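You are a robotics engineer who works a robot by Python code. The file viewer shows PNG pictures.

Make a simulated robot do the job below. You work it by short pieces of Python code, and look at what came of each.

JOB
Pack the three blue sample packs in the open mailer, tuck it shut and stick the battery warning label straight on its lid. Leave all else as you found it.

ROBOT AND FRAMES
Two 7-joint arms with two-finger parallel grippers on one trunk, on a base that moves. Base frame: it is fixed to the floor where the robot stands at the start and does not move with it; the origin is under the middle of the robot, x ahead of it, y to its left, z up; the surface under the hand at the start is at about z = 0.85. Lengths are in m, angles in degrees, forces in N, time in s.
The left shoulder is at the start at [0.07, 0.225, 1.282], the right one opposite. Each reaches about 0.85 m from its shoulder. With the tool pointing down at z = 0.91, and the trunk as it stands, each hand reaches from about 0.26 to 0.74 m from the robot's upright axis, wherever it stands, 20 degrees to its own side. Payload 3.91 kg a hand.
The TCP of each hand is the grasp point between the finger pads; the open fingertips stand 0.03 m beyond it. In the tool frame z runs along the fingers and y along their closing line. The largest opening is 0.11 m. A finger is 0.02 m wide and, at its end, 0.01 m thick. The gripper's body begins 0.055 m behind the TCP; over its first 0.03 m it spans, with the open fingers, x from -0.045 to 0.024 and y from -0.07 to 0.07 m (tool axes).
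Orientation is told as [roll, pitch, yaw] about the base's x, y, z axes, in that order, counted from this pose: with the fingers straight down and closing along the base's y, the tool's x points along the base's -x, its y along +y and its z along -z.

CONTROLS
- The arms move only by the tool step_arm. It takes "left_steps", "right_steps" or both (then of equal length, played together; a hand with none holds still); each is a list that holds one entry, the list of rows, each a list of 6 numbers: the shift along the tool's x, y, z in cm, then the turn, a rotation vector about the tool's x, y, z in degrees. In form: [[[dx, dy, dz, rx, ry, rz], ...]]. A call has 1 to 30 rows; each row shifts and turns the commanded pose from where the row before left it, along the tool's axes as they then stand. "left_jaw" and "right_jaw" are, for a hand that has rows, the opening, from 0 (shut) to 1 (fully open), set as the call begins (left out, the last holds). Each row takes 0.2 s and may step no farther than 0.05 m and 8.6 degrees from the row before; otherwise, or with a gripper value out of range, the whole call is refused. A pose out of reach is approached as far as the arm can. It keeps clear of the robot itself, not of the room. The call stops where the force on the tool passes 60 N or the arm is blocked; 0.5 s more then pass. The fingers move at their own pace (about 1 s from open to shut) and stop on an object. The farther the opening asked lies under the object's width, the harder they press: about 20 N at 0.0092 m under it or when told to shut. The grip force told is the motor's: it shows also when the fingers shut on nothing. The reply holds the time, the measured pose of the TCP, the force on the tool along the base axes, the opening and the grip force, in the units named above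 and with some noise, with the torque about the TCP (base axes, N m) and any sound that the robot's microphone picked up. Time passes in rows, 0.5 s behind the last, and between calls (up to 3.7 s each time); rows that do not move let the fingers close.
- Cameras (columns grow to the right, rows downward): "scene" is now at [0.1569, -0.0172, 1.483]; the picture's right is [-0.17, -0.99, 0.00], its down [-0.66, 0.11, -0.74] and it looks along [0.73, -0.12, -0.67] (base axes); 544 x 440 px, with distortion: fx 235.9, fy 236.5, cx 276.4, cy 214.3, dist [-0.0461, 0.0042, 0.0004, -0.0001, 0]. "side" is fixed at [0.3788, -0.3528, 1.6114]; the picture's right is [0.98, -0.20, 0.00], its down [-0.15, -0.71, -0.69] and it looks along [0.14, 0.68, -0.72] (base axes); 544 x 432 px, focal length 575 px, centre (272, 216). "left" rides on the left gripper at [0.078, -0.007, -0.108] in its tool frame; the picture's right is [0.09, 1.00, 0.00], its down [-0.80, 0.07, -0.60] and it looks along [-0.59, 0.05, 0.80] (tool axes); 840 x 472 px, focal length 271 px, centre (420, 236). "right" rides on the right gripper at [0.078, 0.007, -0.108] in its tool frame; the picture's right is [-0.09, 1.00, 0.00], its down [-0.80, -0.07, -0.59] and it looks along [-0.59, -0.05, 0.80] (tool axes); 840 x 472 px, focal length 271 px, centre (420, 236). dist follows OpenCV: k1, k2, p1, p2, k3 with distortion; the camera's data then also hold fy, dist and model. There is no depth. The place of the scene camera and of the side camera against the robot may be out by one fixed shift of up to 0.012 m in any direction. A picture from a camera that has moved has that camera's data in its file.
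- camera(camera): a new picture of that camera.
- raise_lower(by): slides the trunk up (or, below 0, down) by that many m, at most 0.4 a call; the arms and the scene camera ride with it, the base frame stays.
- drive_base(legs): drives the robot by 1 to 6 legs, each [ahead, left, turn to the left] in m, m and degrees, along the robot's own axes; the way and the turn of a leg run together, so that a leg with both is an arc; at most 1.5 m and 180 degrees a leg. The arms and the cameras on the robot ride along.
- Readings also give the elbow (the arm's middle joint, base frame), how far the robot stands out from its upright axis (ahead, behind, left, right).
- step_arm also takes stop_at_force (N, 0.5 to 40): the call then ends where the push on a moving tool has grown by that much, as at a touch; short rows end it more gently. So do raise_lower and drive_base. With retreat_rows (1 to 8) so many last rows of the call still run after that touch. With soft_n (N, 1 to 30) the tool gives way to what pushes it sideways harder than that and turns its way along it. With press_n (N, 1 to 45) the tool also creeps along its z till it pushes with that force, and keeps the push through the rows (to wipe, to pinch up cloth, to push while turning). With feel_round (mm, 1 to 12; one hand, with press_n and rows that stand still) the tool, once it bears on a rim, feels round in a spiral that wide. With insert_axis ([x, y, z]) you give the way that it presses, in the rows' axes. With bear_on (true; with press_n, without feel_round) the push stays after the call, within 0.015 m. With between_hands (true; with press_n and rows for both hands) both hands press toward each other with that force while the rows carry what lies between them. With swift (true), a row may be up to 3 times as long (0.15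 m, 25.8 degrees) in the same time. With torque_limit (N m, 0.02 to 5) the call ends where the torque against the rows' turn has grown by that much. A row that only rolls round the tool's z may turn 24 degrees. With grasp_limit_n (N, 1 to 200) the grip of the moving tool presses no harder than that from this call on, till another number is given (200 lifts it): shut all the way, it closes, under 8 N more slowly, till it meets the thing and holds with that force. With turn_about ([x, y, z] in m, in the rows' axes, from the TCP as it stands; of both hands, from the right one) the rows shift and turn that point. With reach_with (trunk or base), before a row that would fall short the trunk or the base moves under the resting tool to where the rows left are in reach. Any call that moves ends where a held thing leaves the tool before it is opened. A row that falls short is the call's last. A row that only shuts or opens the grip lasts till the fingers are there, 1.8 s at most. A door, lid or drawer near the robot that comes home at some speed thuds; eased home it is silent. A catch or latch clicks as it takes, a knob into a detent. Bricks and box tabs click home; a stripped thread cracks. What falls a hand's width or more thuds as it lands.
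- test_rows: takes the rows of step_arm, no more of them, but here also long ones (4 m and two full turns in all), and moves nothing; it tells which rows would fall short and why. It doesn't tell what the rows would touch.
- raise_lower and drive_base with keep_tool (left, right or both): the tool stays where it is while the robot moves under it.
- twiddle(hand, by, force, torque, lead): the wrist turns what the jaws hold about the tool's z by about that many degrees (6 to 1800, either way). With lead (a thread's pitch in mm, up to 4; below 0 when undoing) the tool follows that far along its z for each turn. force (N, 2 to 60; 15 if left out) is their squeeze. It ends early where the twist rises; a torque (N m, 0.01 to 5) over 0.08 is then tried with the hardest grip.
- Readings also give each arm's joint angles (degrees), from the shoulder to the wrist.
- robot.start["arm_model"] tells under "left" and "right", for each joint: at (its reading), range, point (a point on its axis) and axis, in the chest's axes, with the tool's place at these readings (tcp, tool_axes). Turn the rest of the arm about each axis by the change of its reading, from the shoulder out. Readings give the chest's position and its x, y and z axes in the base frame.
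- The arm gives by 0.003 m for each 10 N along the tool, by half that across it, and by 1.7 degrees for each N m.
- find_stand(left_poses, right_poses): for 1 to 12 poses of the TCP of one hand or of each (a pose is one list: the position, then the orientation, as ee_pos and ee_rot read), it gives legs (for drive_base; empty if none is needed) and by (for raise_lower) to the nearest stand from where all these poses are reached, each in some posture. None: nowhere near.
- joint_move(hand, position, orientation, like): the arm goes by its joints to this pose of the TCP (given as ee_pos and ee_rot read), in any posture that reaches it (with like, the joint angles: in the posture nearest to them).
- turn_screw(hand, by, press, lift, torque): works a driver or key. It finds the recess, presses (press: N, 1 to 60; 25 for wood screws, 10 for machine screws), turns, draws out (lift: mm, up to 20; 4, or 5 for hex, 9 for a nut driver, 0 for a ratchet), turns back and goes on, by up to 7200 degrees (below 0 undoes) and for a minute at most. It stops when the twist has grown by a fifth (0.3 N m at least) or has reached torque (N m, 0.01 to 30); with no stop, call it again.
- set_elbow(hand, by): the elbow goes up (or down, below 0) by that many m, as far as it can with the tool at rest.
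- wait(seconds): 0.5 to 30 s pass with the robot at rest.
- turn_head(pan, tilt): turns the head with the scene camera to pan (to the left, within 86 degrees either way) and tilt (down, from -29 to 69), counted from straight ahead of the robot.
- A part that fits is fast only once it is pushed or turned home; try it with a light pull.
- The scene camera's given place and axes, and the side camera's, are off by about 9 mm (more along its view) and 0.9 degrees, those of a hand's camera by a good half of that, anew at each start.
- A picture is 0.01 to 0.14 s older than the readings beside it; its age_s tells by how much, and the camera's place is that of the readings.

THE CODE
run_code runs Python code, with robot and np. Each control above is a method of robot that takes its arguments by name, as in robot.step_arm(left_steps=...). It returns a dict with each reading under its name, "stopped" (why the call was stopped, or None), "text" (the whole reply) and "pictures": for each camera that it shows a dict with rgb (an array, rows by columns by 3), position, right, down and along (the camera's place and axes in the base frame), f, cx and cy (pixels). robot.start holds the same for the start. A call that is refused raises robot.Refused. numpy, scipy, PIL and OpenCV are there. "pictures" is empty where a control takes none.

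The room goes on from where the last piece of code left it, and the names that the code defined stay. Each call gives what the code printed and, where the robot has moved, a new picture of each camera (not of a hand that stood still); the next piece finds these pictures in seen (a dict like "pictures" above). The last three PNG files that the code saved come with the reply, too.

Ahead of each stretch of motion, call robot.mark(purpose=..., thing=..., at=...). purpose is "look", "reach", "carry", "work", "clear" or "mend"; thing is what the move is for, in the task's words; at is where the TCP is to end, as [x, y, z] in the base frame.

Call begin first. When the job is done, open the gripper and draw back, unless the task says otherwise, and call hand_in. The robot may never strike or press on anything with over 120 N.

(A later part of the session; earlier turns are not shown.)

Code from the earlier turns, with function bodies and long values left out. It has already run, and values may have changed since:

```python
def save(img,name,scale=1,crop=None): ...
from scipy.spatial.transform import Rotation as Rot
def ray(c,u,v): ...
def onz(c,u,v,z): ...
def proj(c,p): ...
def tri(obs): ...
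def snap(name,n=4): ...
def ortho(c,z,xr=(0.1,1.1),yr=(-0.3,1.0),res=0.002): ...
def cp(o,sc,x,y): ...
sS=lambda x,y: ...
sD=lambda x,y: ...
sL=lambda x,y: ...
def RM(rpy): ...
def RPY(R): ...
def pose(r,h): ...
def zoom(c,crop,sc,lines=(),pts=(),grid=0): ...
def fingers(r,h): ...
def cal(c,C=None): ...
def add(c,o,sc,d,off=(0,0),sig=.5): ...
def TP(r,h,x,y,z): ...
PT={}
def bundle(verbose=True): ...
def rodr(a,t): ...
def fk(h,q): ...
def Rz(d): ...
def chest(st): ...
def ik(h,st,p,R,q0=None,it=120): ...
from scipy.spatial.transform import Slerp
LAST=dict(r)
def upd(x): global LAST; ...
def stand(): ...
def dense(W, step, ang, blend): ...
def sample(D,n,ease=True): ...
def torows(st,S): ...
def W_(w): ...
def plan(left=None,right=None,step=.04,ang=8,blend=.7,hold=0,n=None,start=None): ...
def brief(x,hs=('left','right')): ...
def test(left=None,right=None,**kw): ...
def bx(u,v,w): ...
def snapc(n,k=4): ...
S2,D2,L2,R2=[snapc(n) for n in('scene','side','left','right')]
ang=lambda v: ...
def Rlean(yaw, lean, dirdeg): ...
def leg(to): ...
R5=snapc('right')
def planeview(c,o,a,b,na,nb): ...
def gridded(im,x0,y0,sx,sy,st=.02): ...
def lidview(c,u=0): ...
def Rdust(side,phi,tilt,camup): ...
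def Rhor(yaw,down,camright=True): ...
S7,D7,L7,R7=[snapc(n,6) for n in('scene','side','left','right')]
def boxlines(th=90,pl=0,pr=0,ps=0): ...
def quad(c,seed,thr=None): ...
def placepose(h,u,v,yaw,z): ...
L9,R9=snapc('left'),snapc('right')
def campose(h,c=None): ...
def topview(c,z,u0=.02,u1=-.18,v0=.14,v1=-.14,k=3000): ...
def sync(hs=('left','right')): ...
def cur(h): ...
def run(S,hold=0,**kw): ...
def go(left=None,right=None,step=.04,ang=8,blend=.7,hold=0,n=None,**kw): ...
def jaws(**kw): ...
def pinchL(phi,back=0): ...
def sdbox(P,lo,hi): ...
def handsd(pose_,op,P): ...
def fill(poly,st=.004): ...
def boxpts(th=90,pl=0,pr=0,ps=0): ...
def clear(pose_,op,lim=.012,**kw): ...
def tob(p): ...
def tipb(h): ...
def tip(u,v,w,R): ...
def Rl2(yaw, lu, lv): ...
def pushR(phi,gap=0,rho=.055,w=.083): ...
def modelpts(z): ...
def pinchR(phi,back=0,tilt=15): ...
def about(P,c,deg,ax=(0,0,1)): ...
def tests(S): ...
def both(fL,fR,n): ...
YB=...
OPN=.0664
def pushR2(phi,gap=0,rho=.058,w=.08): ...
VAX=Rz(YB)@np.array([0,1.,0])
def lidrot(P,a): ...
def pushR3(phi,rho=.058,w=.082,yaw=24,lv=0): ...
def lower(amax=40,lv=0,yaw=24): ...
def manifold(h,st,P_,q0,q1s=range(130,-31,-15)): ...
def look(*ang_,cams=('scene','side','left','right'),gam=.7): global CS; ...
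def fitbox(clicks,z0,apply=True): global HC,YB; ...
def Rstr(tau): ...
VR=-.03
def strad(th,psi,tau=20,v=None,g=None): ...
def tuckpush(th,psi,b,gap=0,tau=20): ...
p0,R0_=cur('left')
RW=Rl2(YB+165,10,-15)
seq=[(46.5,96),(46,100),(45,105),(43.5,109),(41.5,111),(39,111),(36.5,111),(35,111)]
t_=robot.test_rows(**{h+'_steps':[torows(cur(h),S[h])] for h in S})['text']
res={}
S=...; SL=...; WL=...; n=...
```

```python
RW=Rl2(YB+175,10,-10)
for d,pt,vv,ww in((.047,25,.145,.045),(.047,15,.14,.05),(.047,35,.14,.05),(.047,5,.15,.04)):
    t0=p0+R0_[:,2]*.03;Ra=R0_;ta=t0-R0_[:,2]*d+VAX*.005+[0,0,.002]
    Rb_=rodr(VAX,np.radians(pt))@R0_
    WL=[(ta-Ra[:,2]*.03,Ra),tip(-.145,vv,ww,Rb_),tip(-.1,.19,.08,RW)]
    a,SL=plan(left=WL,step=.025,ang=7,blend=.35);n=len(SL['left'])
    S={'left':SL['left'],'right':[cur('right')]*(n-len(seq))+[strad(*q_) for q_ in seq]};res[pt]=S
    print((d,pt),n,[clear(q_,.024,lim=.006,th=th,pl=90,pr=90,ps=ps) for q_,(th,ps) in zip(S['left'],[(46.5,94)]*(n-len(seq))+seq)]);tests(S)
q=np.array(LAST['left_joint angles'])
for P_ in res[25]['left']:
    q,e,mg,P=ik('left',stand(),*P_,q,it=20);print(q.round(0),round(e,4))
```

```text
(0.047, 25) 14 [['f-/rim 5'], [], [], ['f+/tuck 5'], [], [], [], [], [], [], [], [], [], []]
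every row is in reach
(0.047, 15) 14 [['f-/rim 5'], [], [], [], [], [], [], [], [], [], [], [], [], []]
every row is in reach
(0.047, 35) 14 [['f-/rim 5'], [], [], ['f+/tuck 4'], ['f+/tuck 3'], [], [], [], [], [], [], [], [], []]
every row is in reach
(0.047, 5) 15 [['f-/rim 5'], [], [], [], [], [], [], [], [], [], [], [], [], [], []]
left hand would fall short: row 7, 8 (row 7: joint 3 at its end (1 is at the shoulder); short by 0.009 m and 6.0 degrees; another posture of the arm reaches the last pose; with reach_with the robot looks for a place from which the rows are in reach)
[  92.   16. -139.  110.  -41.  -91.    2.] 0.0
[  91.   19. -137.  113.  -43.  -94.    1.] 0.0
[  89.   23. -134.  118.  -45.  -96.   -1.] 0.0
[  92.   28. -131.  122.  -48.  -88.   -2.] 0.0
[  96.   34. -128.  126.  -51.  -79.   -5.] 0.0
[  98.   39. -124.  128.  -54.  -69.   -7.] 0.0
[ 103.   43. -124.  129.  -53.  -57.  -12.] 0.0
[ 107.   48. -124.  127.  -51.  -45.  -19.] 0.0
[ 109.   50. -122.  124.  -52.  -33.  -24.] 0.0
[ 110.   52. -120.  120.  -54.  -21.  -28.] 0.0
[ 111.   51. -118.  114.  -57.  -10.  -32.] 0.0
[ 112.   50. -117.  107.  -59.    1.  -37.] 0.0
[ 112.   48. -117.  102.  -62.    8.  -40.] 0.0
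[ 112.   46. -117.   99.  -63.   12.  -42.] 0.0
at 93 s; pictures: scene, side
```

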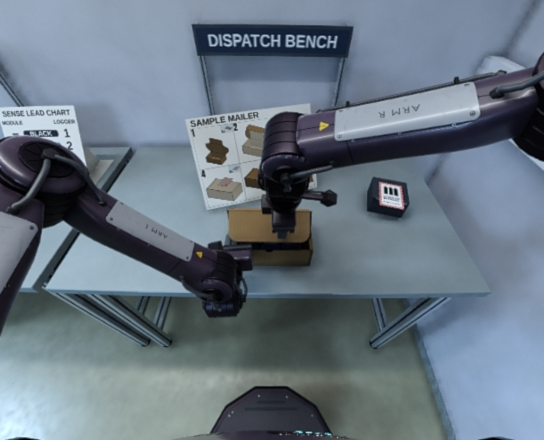

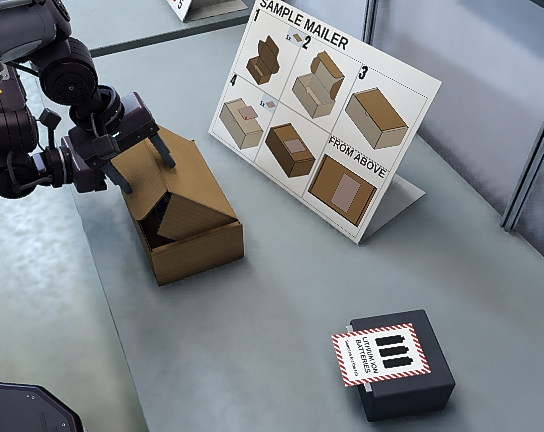

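```python
S=res[15]
robot.mark(purpose='clear',thing='left dust flap of the mailer',at=S['left'][-1][0].tolist())
x=jaws(left_jaw=.19)
robot.mark(purpose='work',thing='lid and tuck flap of the mailer',at=S['right'][-1][0].tolist())
x=run(S,hold=2)
```

```text
t 94.4 stopped: None | base [-0.2023, 0.2218, 14.3] chest z 1.2804
  left [0.2803, 0.45, 0.9534] [15.8, 77.3, -146.9] F [0.4, -0.4, -0.4] T [0.01, 0.03, -0.02] open 0.0214 0.1 q [92.4, 15.6, -138.9, 108.8, -39.5, -89.7, 0.2]
  > left_mean force: [-0.29, 0.16, -1.23]
  > right_mean force: [-1.48, 0.19, 3.2]
  > left joints allow a turn about the tool's z of: [210.0, -190.0]
t 98.2 stopped: None | base [-0.2023, 0.2218, 14.3] chest z 1.2797
  left [0.2713, 0.5479, 1.0442] [9.1, 10.8, -170.0] F [0.9, 1.0, -0.1] T [0.01, -0.01, 0.02] open 0.0214 0.2 q [105.9, 48.1, -107.5, 98.5, -68.7, 8.0, -43.6]
  right [0.3199, 0.3271, 1.0013] [-20.5, -0.1, 103.9] F [-1.0, 1.4, 3.8] T [0.05, -0.08, 0.0] open 0.0675 3.1 q [111.6, 11.5, -122.1, 96.8, -58.1, -2.7, 84.6]
  > left_mean force: [-0.09, -0.36, -0.04]
  > right_mean force: [-0.95, 0.15, 3.87]
  > left joints allow a turn about the tool's z of: [140.0, -220.0]
  > right joints allow a turn about the tool's z of: [100.0, -270.0]
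at 98 s; pictures: scene, right, left, side
```

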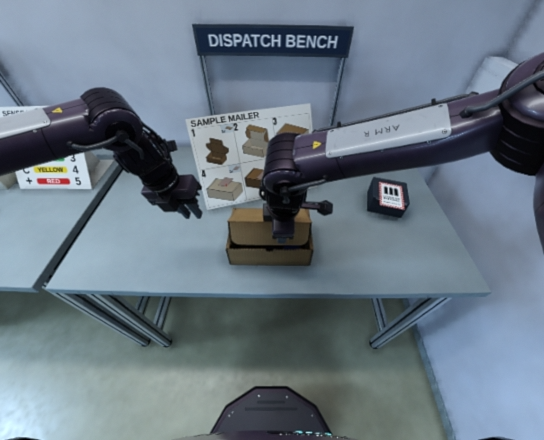

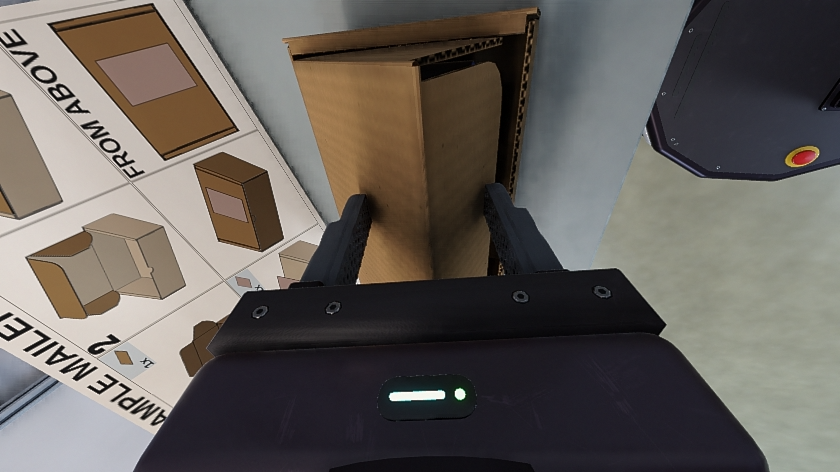

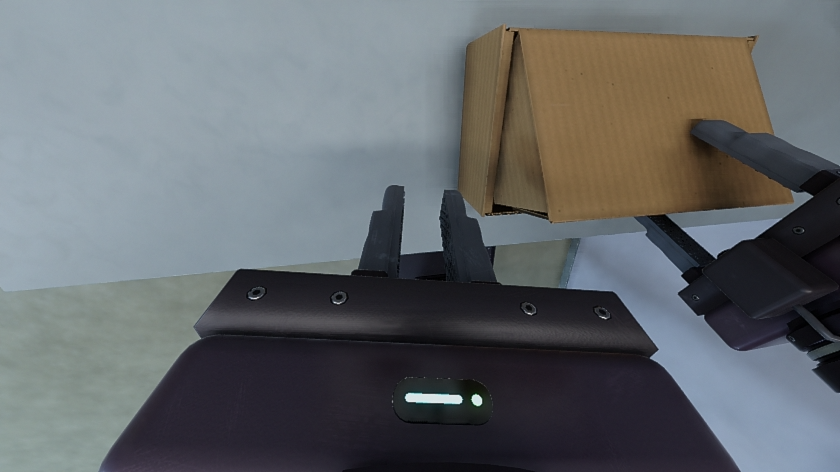

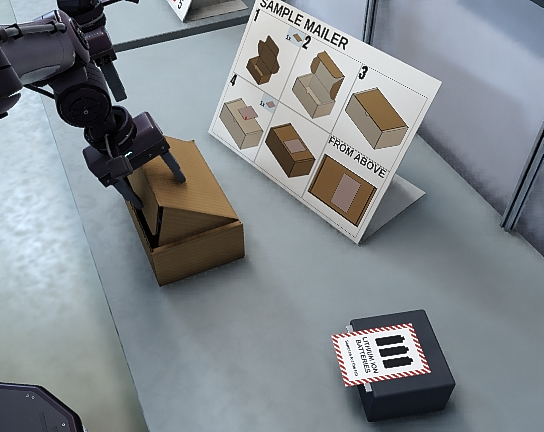

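```python
sync();look(35,90,90,111);print(tipb('left'),tipb('right'))
```

```text
sync left [-1.6 -0.   2.6] [ 0.16 -0.09  0.23]
sync right [ 1.  -0.8 -0.7] [ 0.05 -0.26 -0.08]
[-0.1015  0.1905  0.0826] [-0.1009 -0.0311  0.0393]
at 98 s; pictures: a.png, b.png, c.png
```

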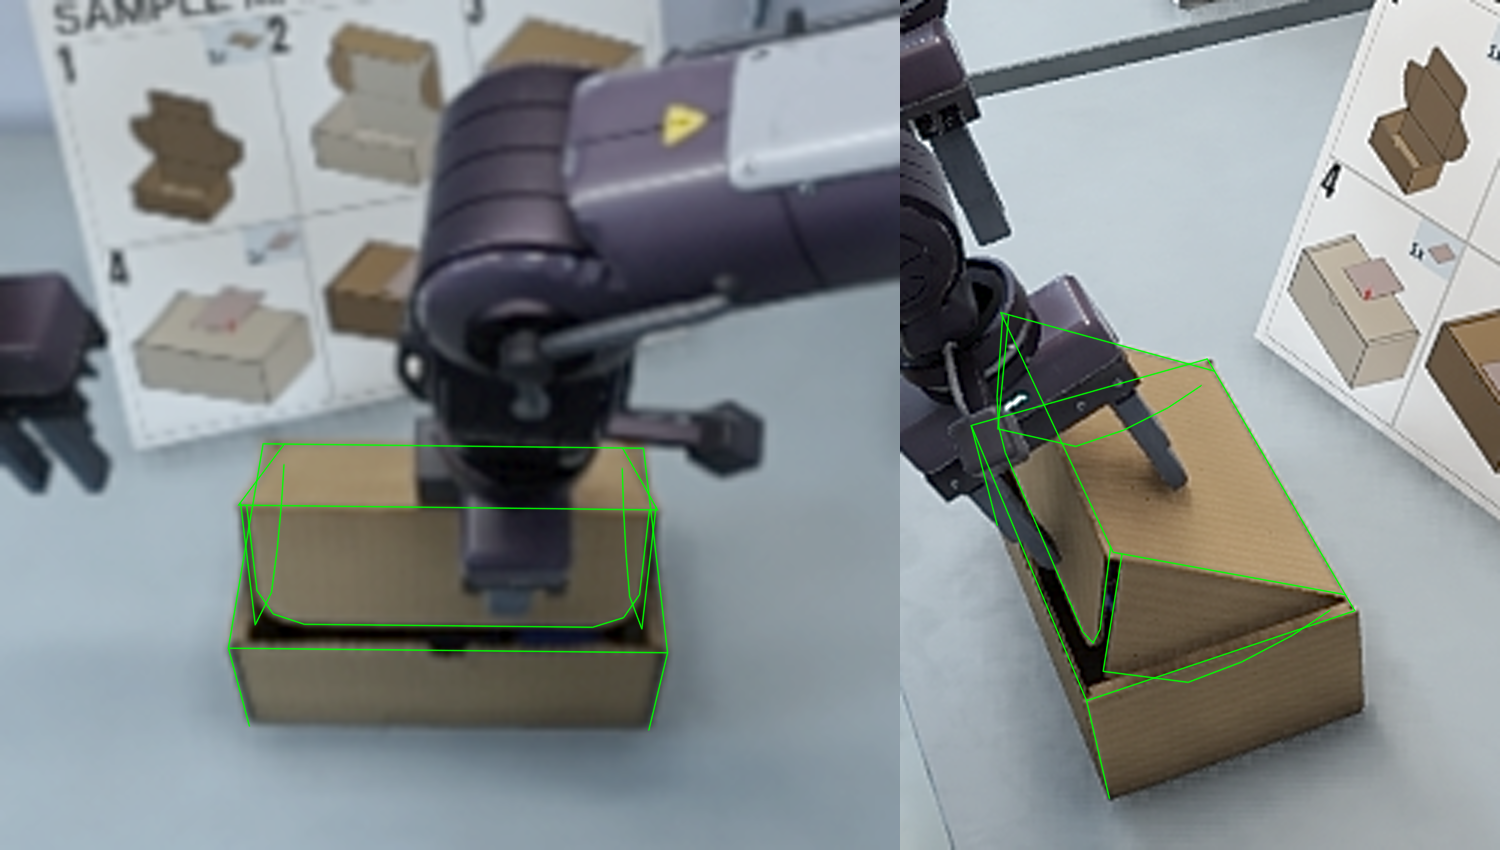

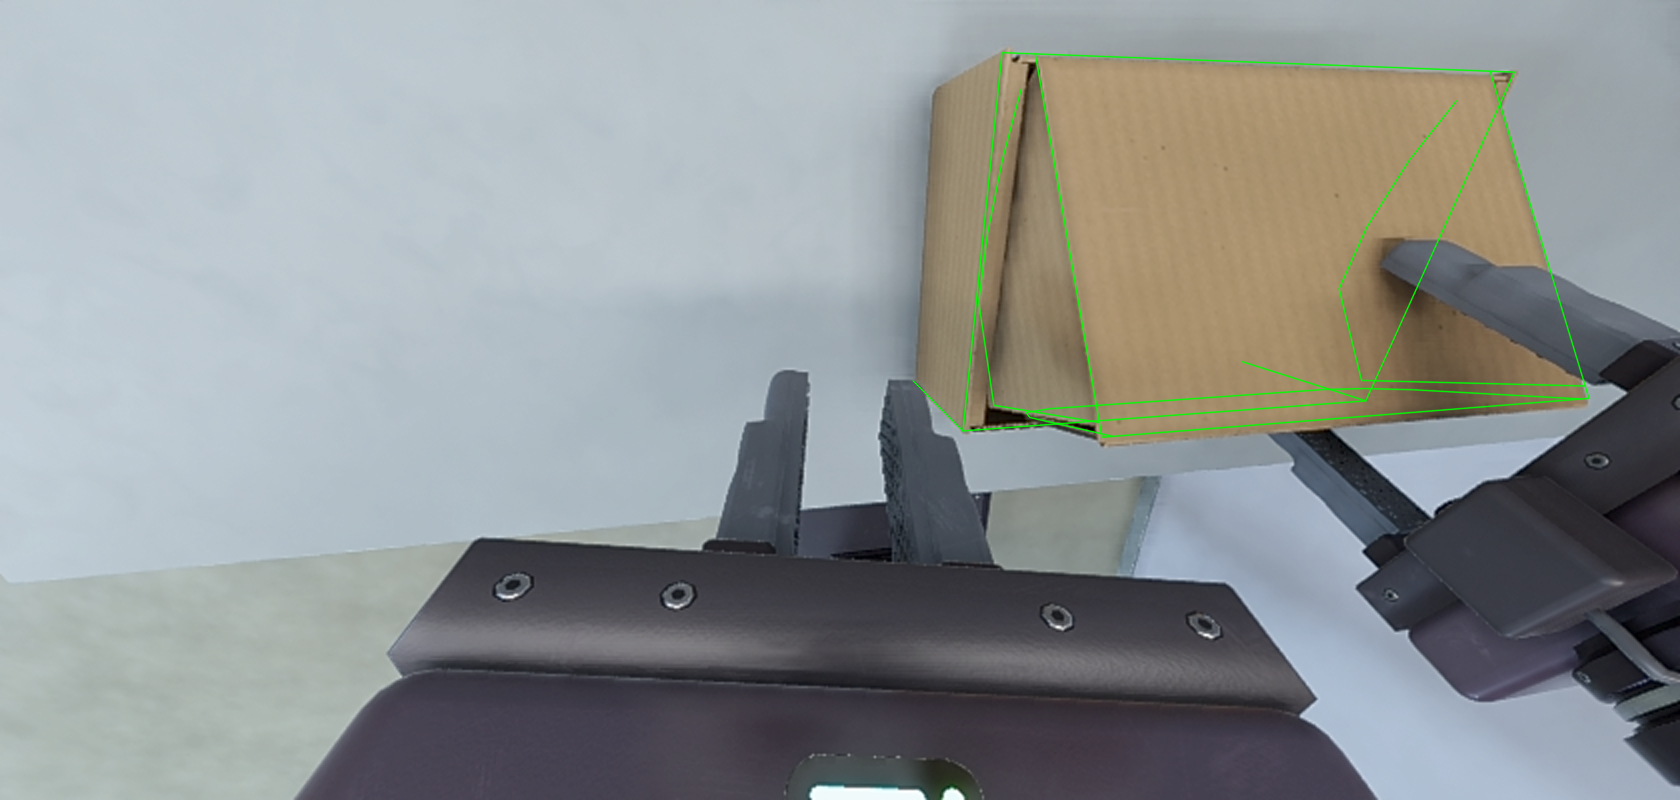

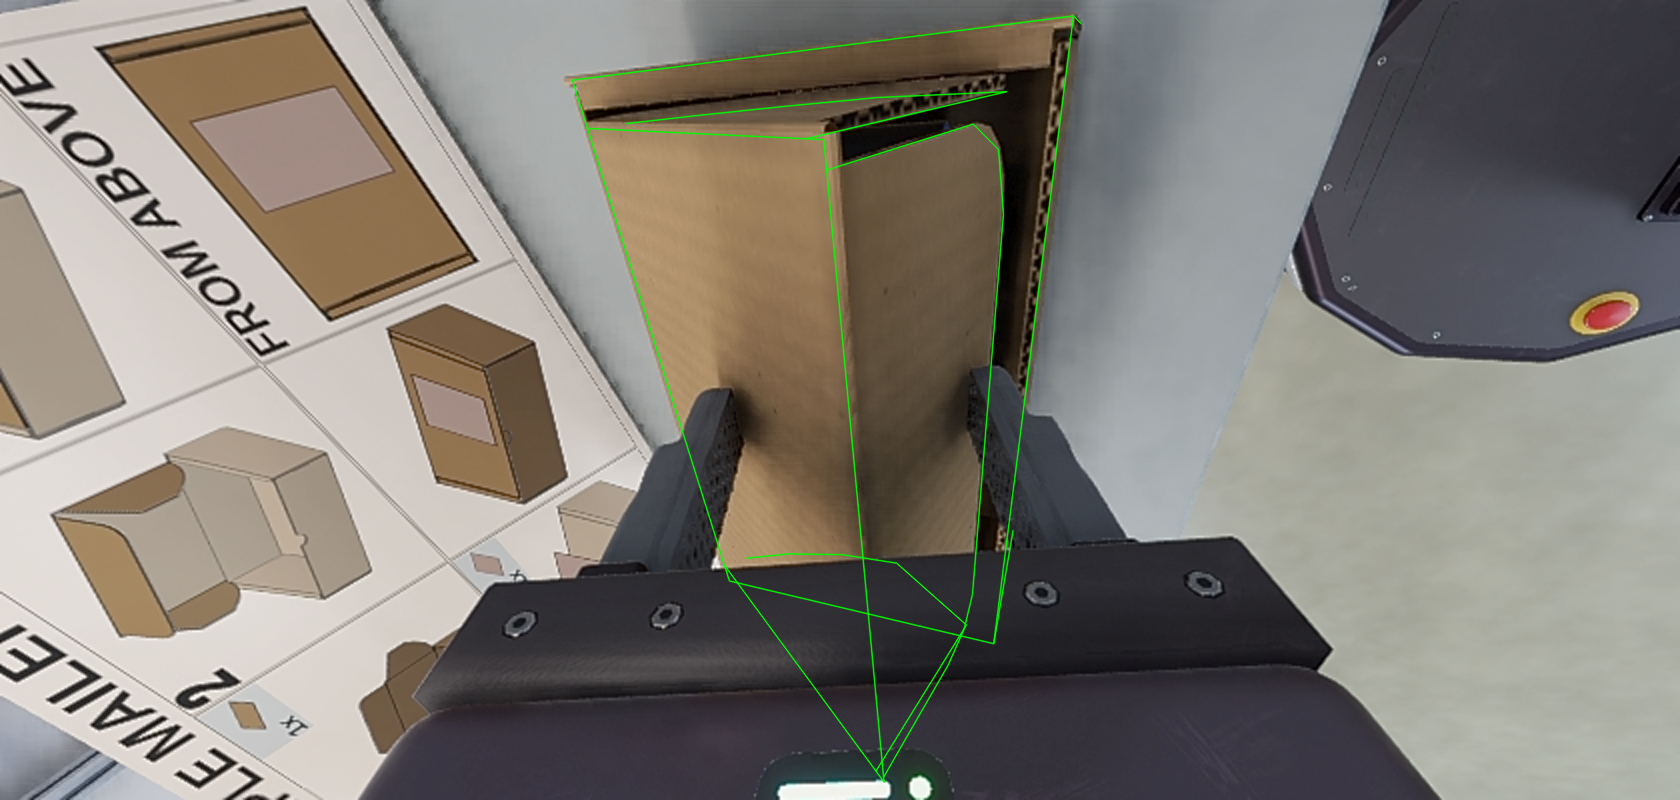

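```python
HC=bx(.0005,-.0005,0)
def lidpush(th,s_,dn=0,tau=20,v=None):
    R=Rstr(tau);Rb=Rz(-YB)@R;t=np.radians(th);c=s_*np.array([-np.cos(t),0,np.sin(t)])+(.0015-dn)*np.array([np.sin(t),0,np.cos(t)])+Rb[:,1]*OPN/2
    return tip(c[0],VR if v is None else v,c[2],R)
q_=strad(27,110);f_=tob(q_[0]+q_[1]@[0,-OPN/2,.03]);print('s',np.hypot(f_[0],f_[2]))
def psi_free(th):
    t=np.radians(th);K=.145*np.array([-np.cos(t),np.sin(t)]);return th+np.degrees(np.arccos(min(1,(K[0]+.143)/.078)))
sq=[(25.5,.094),(23.5,.106),(20,.116),(15,.12),(10,.12),(6,.12),(4,.12)]
S={'right':[strad(33,111),strad(30,111),strad(27,110)]+[lidpush(*q_) for q_ in sq]}
for q_,(th,_) in zip(S['right'][3:],sq): print(th,round(psi_free(th)),clear(q_,OPN,th=th,pl=90,pr=90,ps=psi_free(th)))
t_=robot.test_rows(right_steps=[torows(cur('right'),S['right'])])['text'];print(t_)
if t_.startswith('every'):
    robot.mark(purpose='work',thing='lid and tuck flap of the mailer',at=lidpush(0,.12)[0].tolist())
    x=run(S,hold=2,stop_at_force=10)
    look(4,90,90,93)
```

```text
s 0.08319597334363528
25.5 107 ['f-/lid 2', 'f+/tuck 10']
23.5 106 ['f-/lid 2']
20 105 ['f-/lid 2']
15 103 ['f-/lid 2']
10 100 ['f-/lid 2']
6 97 ['f-/lid 2']
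4 95 ['f-/lid 2']
every row is in reach
t 99.9 stopped: stopped in row 5 (right hand): the held thing left the tool; the commanded pose is now the measured one | base [-0.2022, 0.2218, 14.3] chest z 1.28
  right [0.3, 0.3223, 0.9913] [-20.6, 0.0, 104.0] F [1.7, 0.5, 1.6] T [0.06, -0.11, -0.03] open 0.0669 1.4 q [110.9, 12.0, -121.5, 100.7, -58.9, -5.5, 87.5]
  > right joints allow a turn about the tool's z of: [90.0, -270.0]
  > stopped in row 5 (right hand): the held thing left the tool; the commanded pose is now the measured one
at 100 s; pictures: scene, right, side, a.png, b.png, c.png
```

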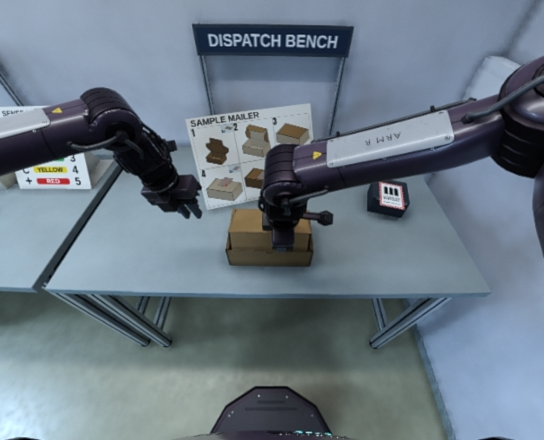

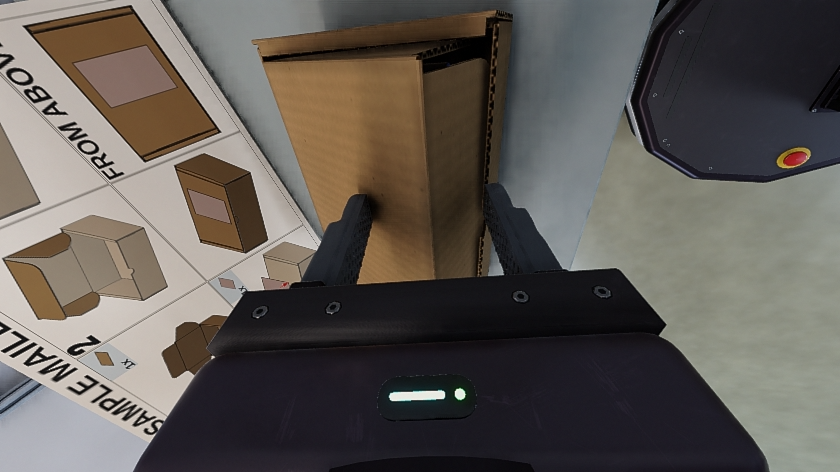

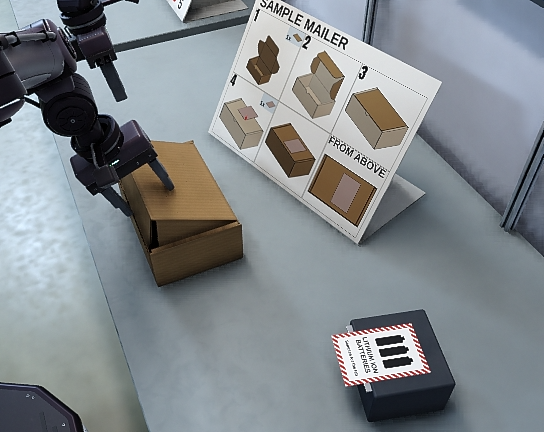

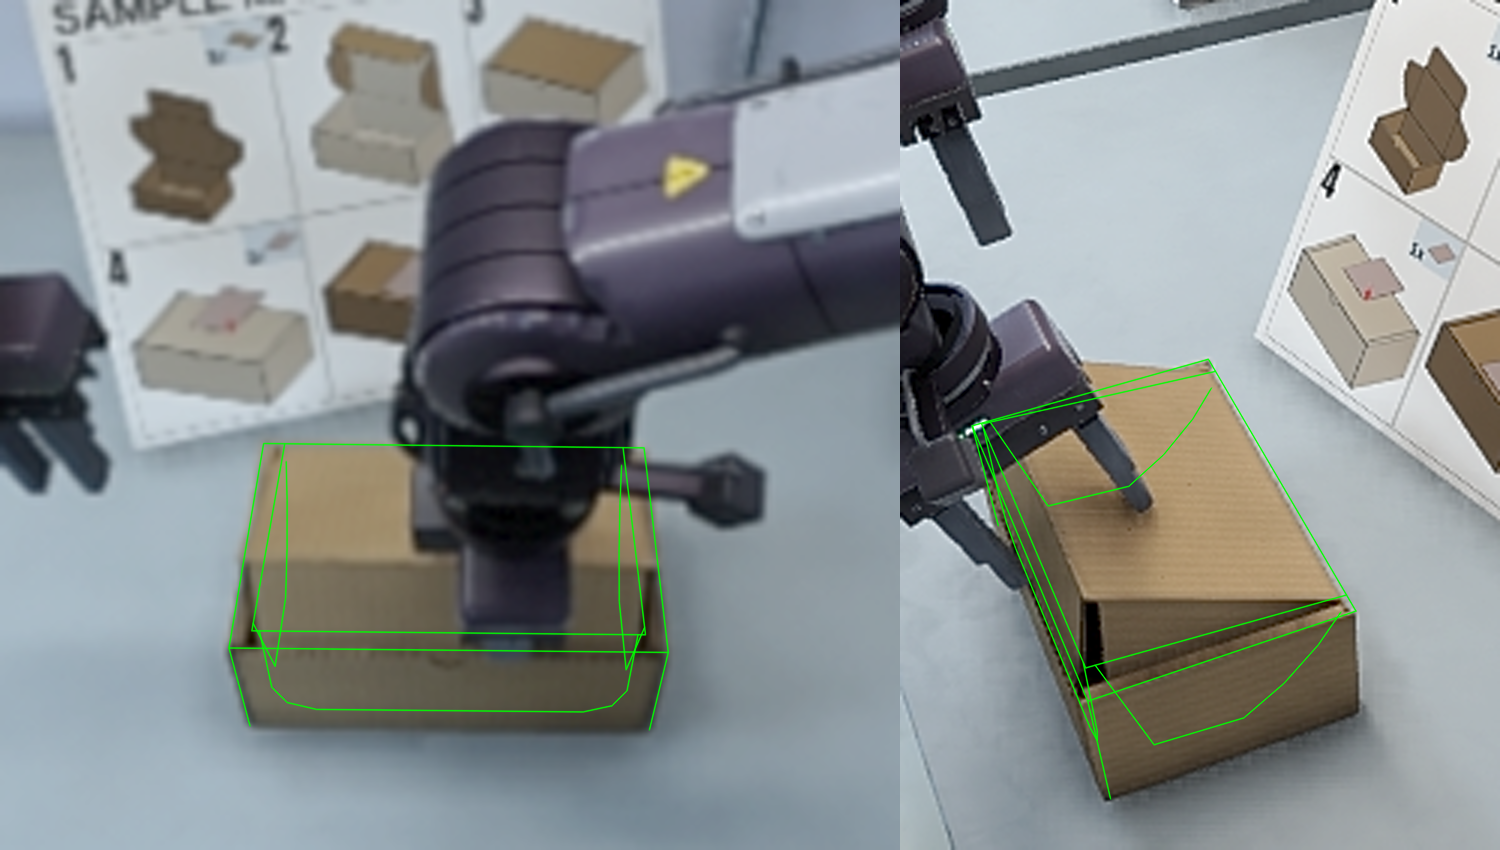

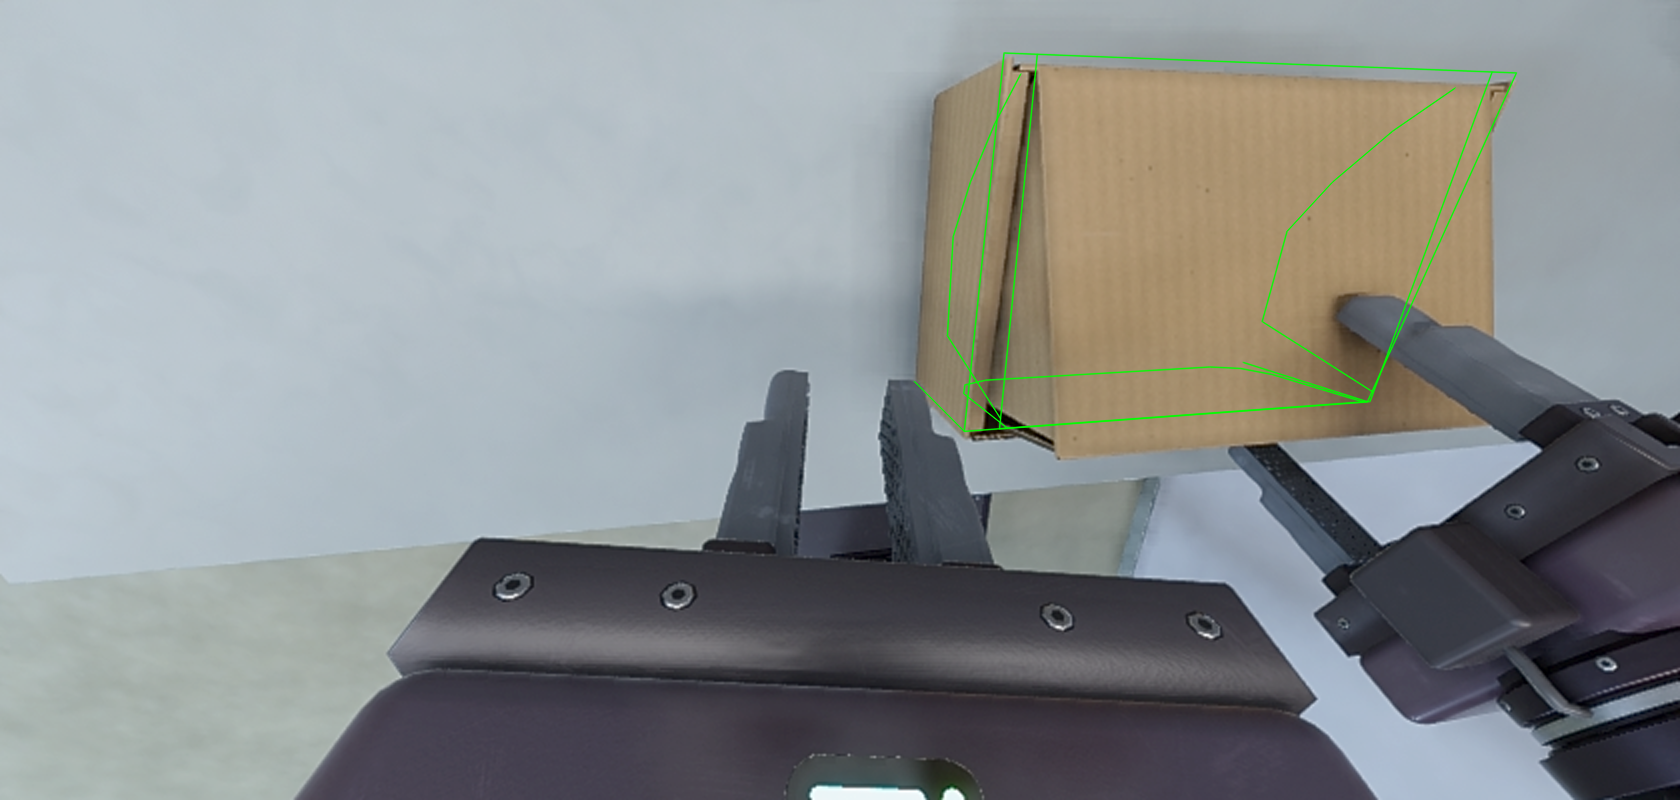

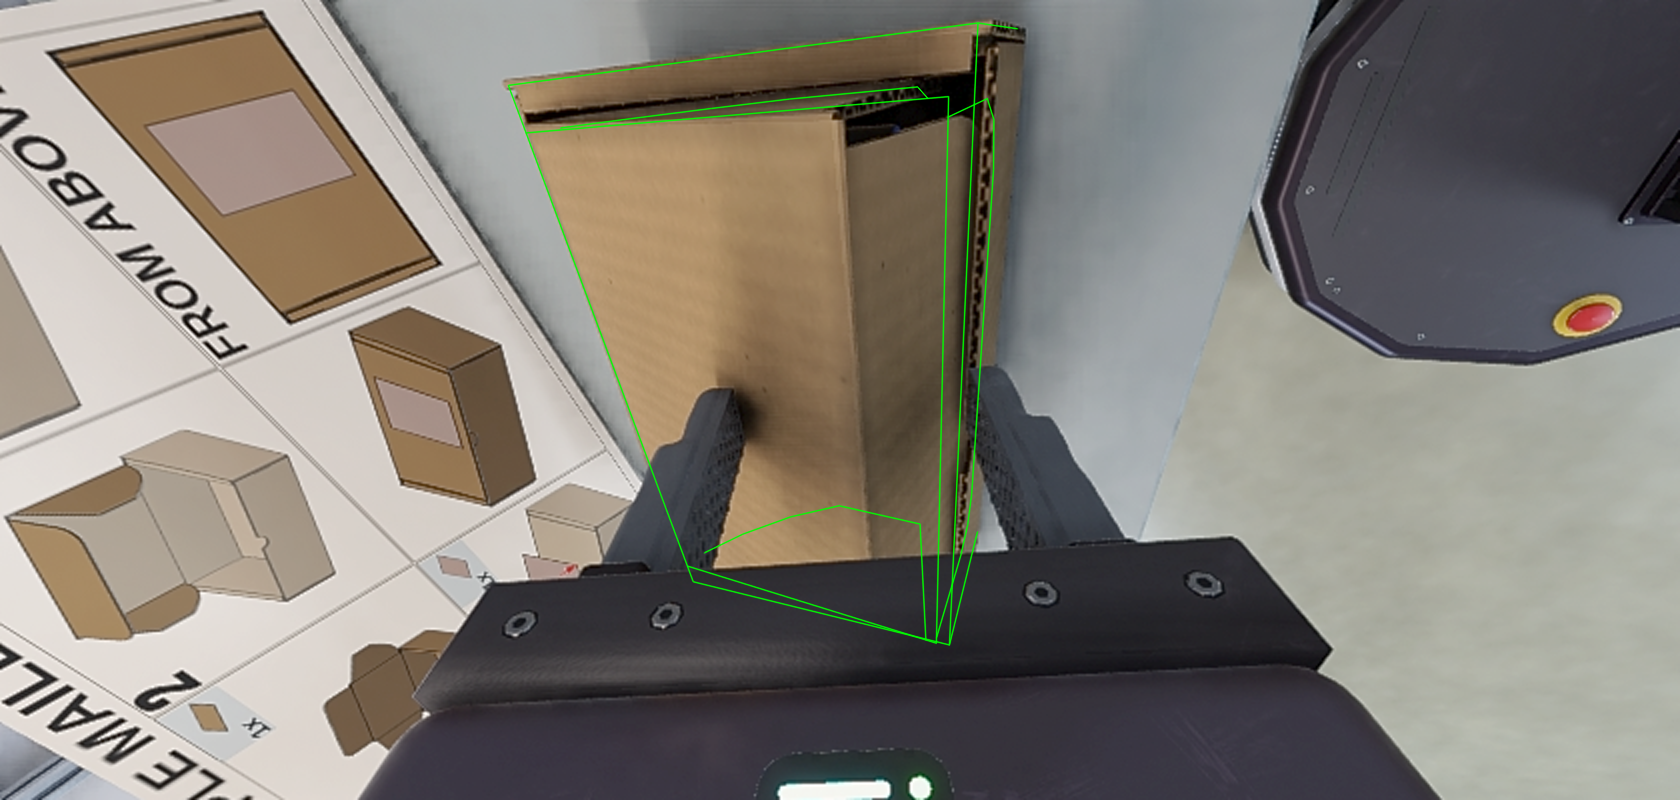

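```python
sync(['right']);q_=cur('right');f_=tob(q_[0]+q_[1]@[0,-OPN/2,.03]);s_=np.hypot(f_[0],f_[2]);print(f_,s_,np.degrees(np.arctan2(f_[2],-f_[0])))
sP=s_-.002
S={'right':[lidpush(th,sP+d) for th,d in((21,0),(16,0),(11,.001),(6,.002),(3,.002),(1,.002),(0,.002),(-1,.002))]}
robot.mark(purpose='work',thing='lid of the mailer',at=S['right'][-1][0].tolist())
x=run(S,hold=2,stop_at_force=7)
```

```text
sync right [1.1 0.2 1.2] [-0.1   0.13 -0.21]
[-0.0901 -0.0304  0.0439] 0.10022277335573099 25.96184616566536
t 102.8 stopped: stopped in row 9 (right hand): the force on the tool changed by as much as was asked; the commanded pose now lies on the row's line, as far along as the tool got | base [-0.2023, 0.2217, 14.3] chest z 1.2801
  right [0.2886, 0.3203, 0.9498] [-20.2, 0.0, 103.9] F [0.9, -0.3, 0.1] T [0.0, 0.0, 0.02] open 0.0659 0.0 q [105.8, 10.6, -123.6, 99.7, -56.8, -10.0, 87.7]
  > right joints allow a turn about the tool's z of: [100.0, -270.0]
  > stopped in row 9 (right hand): the force on the tool changed by as much as was asked; the commanded pose now lies on the row's line, as far along as the tool got
at 103 s; pictures: scene, right, side
```

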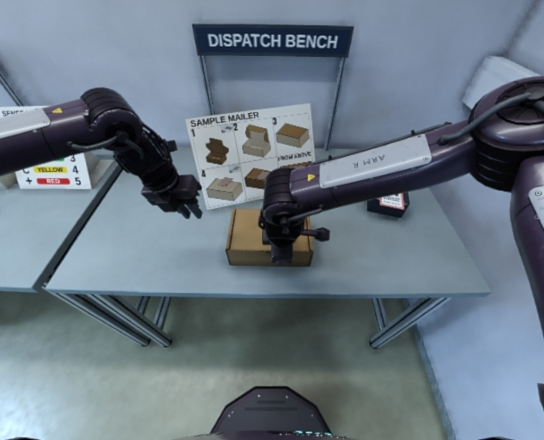

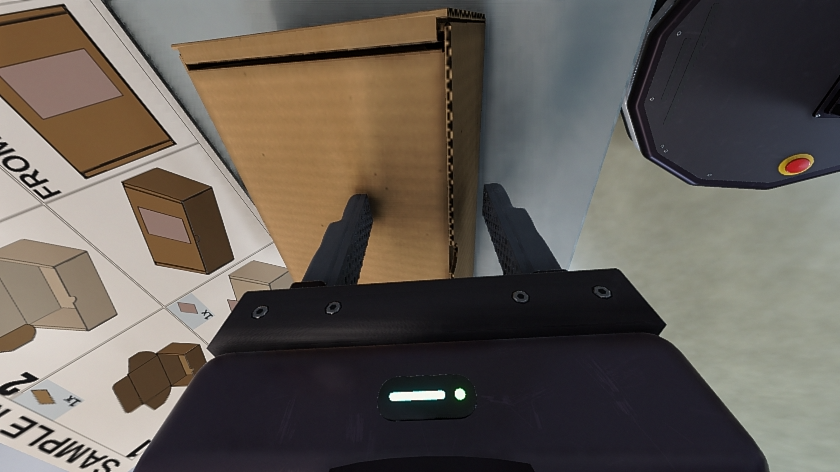

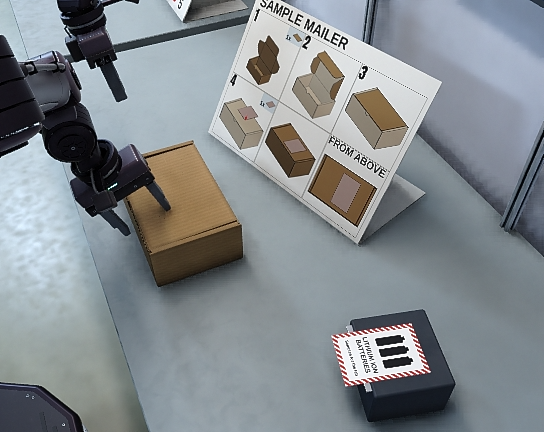

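```python
sync();look();q_=cur('right');print(tob(q_[0]+q_[1]@[0,-OPN/2,.03]))
```

```text
sync left [ 0.3 -0.1 -0.4] [ 0.07 -0.03  0.04]
sync right [ 1.3  1.7 -0.8] [-0.08  0.13 -0.04]
[-0.1013 -0.0281  0.    ]
at 103 s; pictures: a.png, b.png, c.png
```

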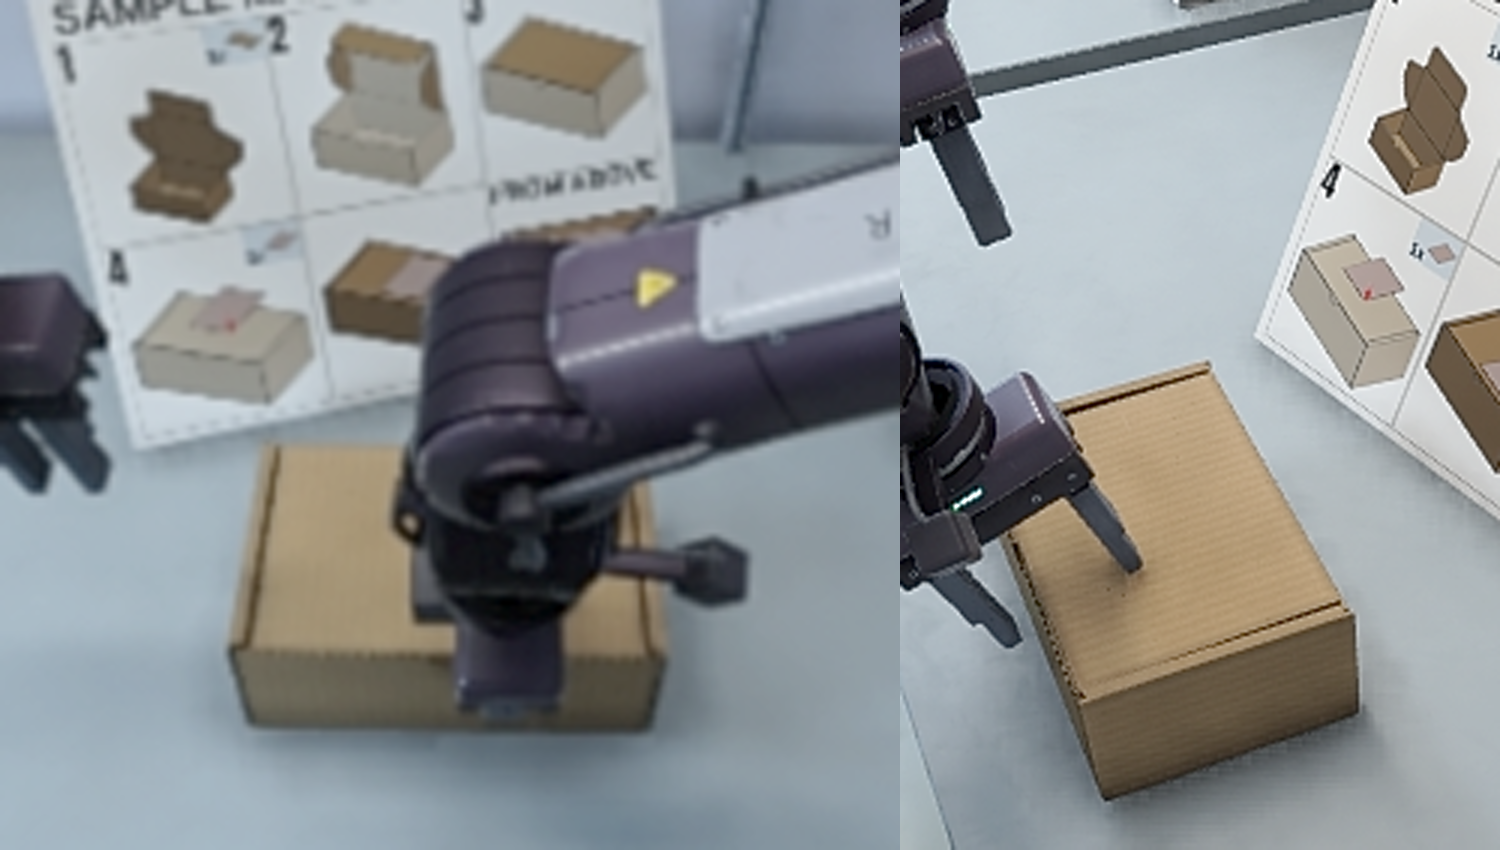

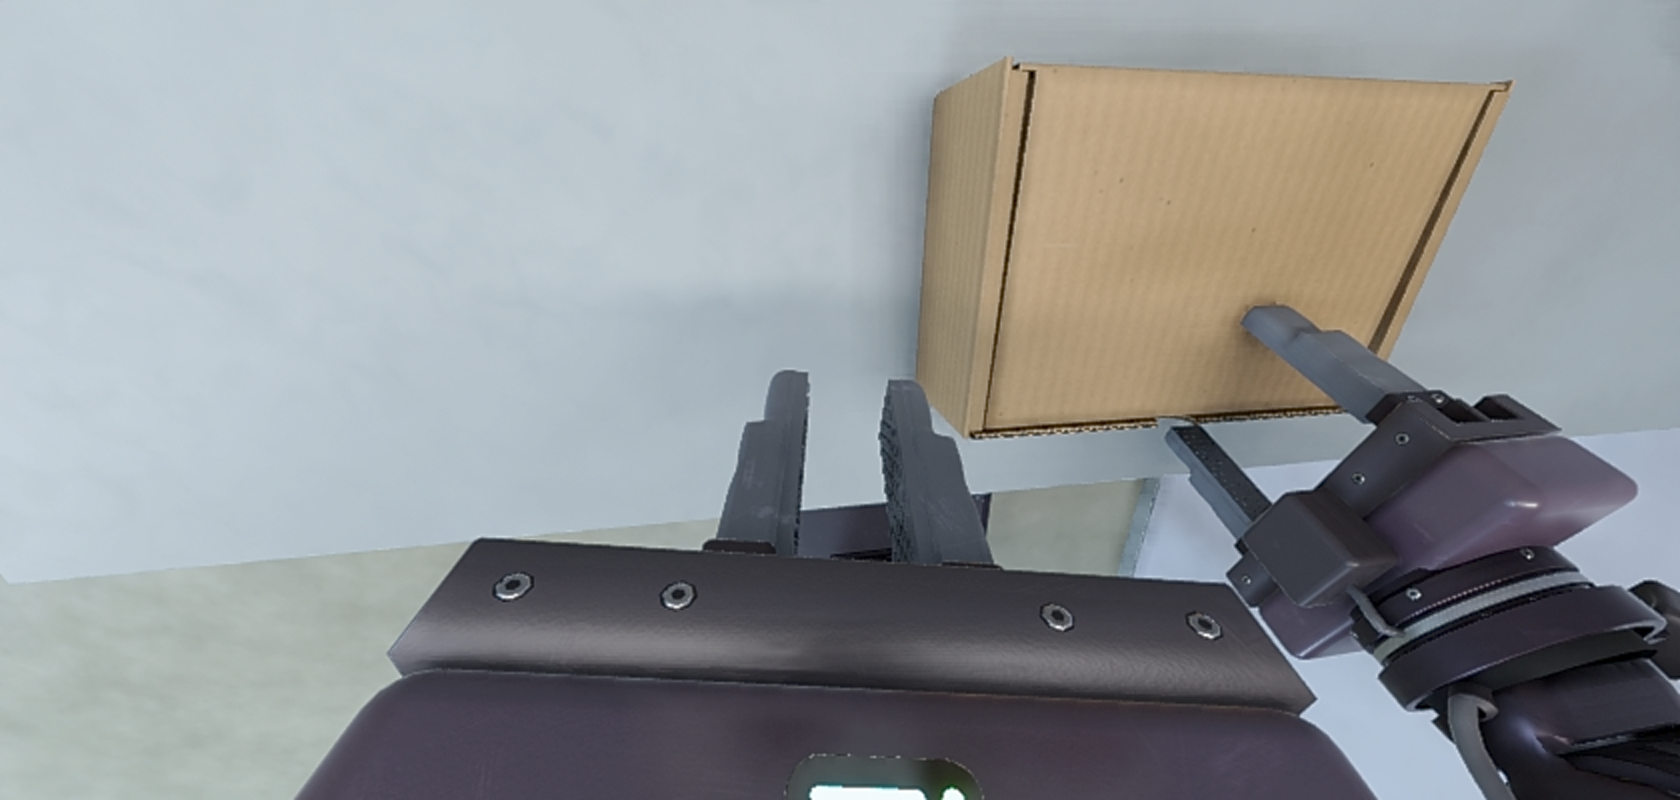

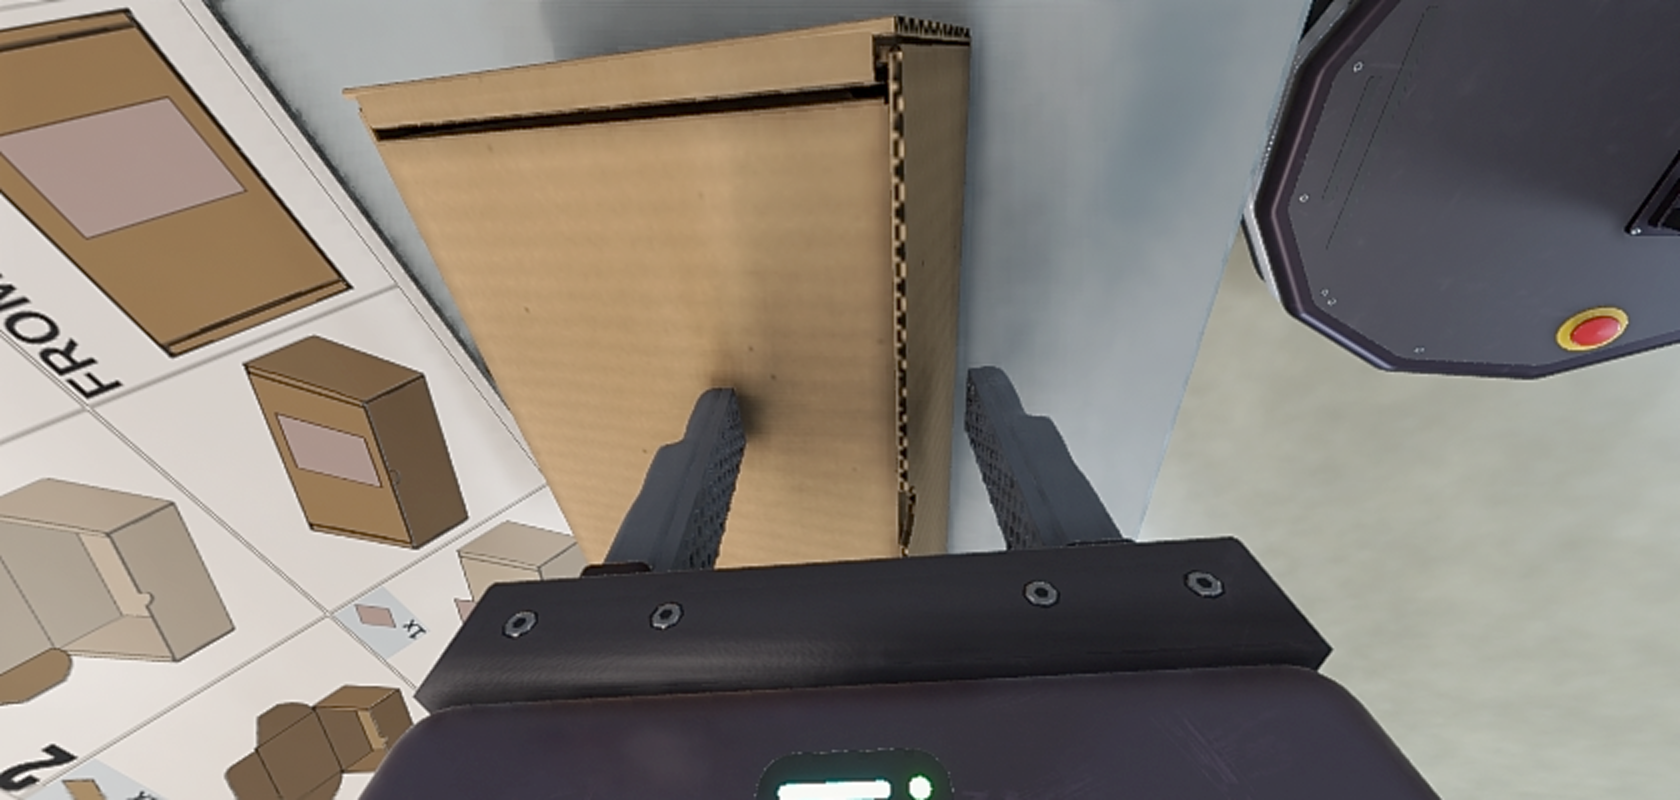

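```python
CSc=dict(CS)
LB=[PT[k] for k in('lbNL','lbNR','lbFR','lbFL','lbNL')]
save(np.hstack([zoom(cal(R7),(180,10,360,170),5,[LB]),zoom(cal(R9),(0,180,140,340),5,[LB])]),'a.png')
save(np.hstack([zoom(cal(R5),(140,0,320,120),5,[LB]),zoom(cal(R2),(270,120,400,240),5,[LB])]),'b.png')
```

```text
at 103 s; pictures: a.png, b.png
```

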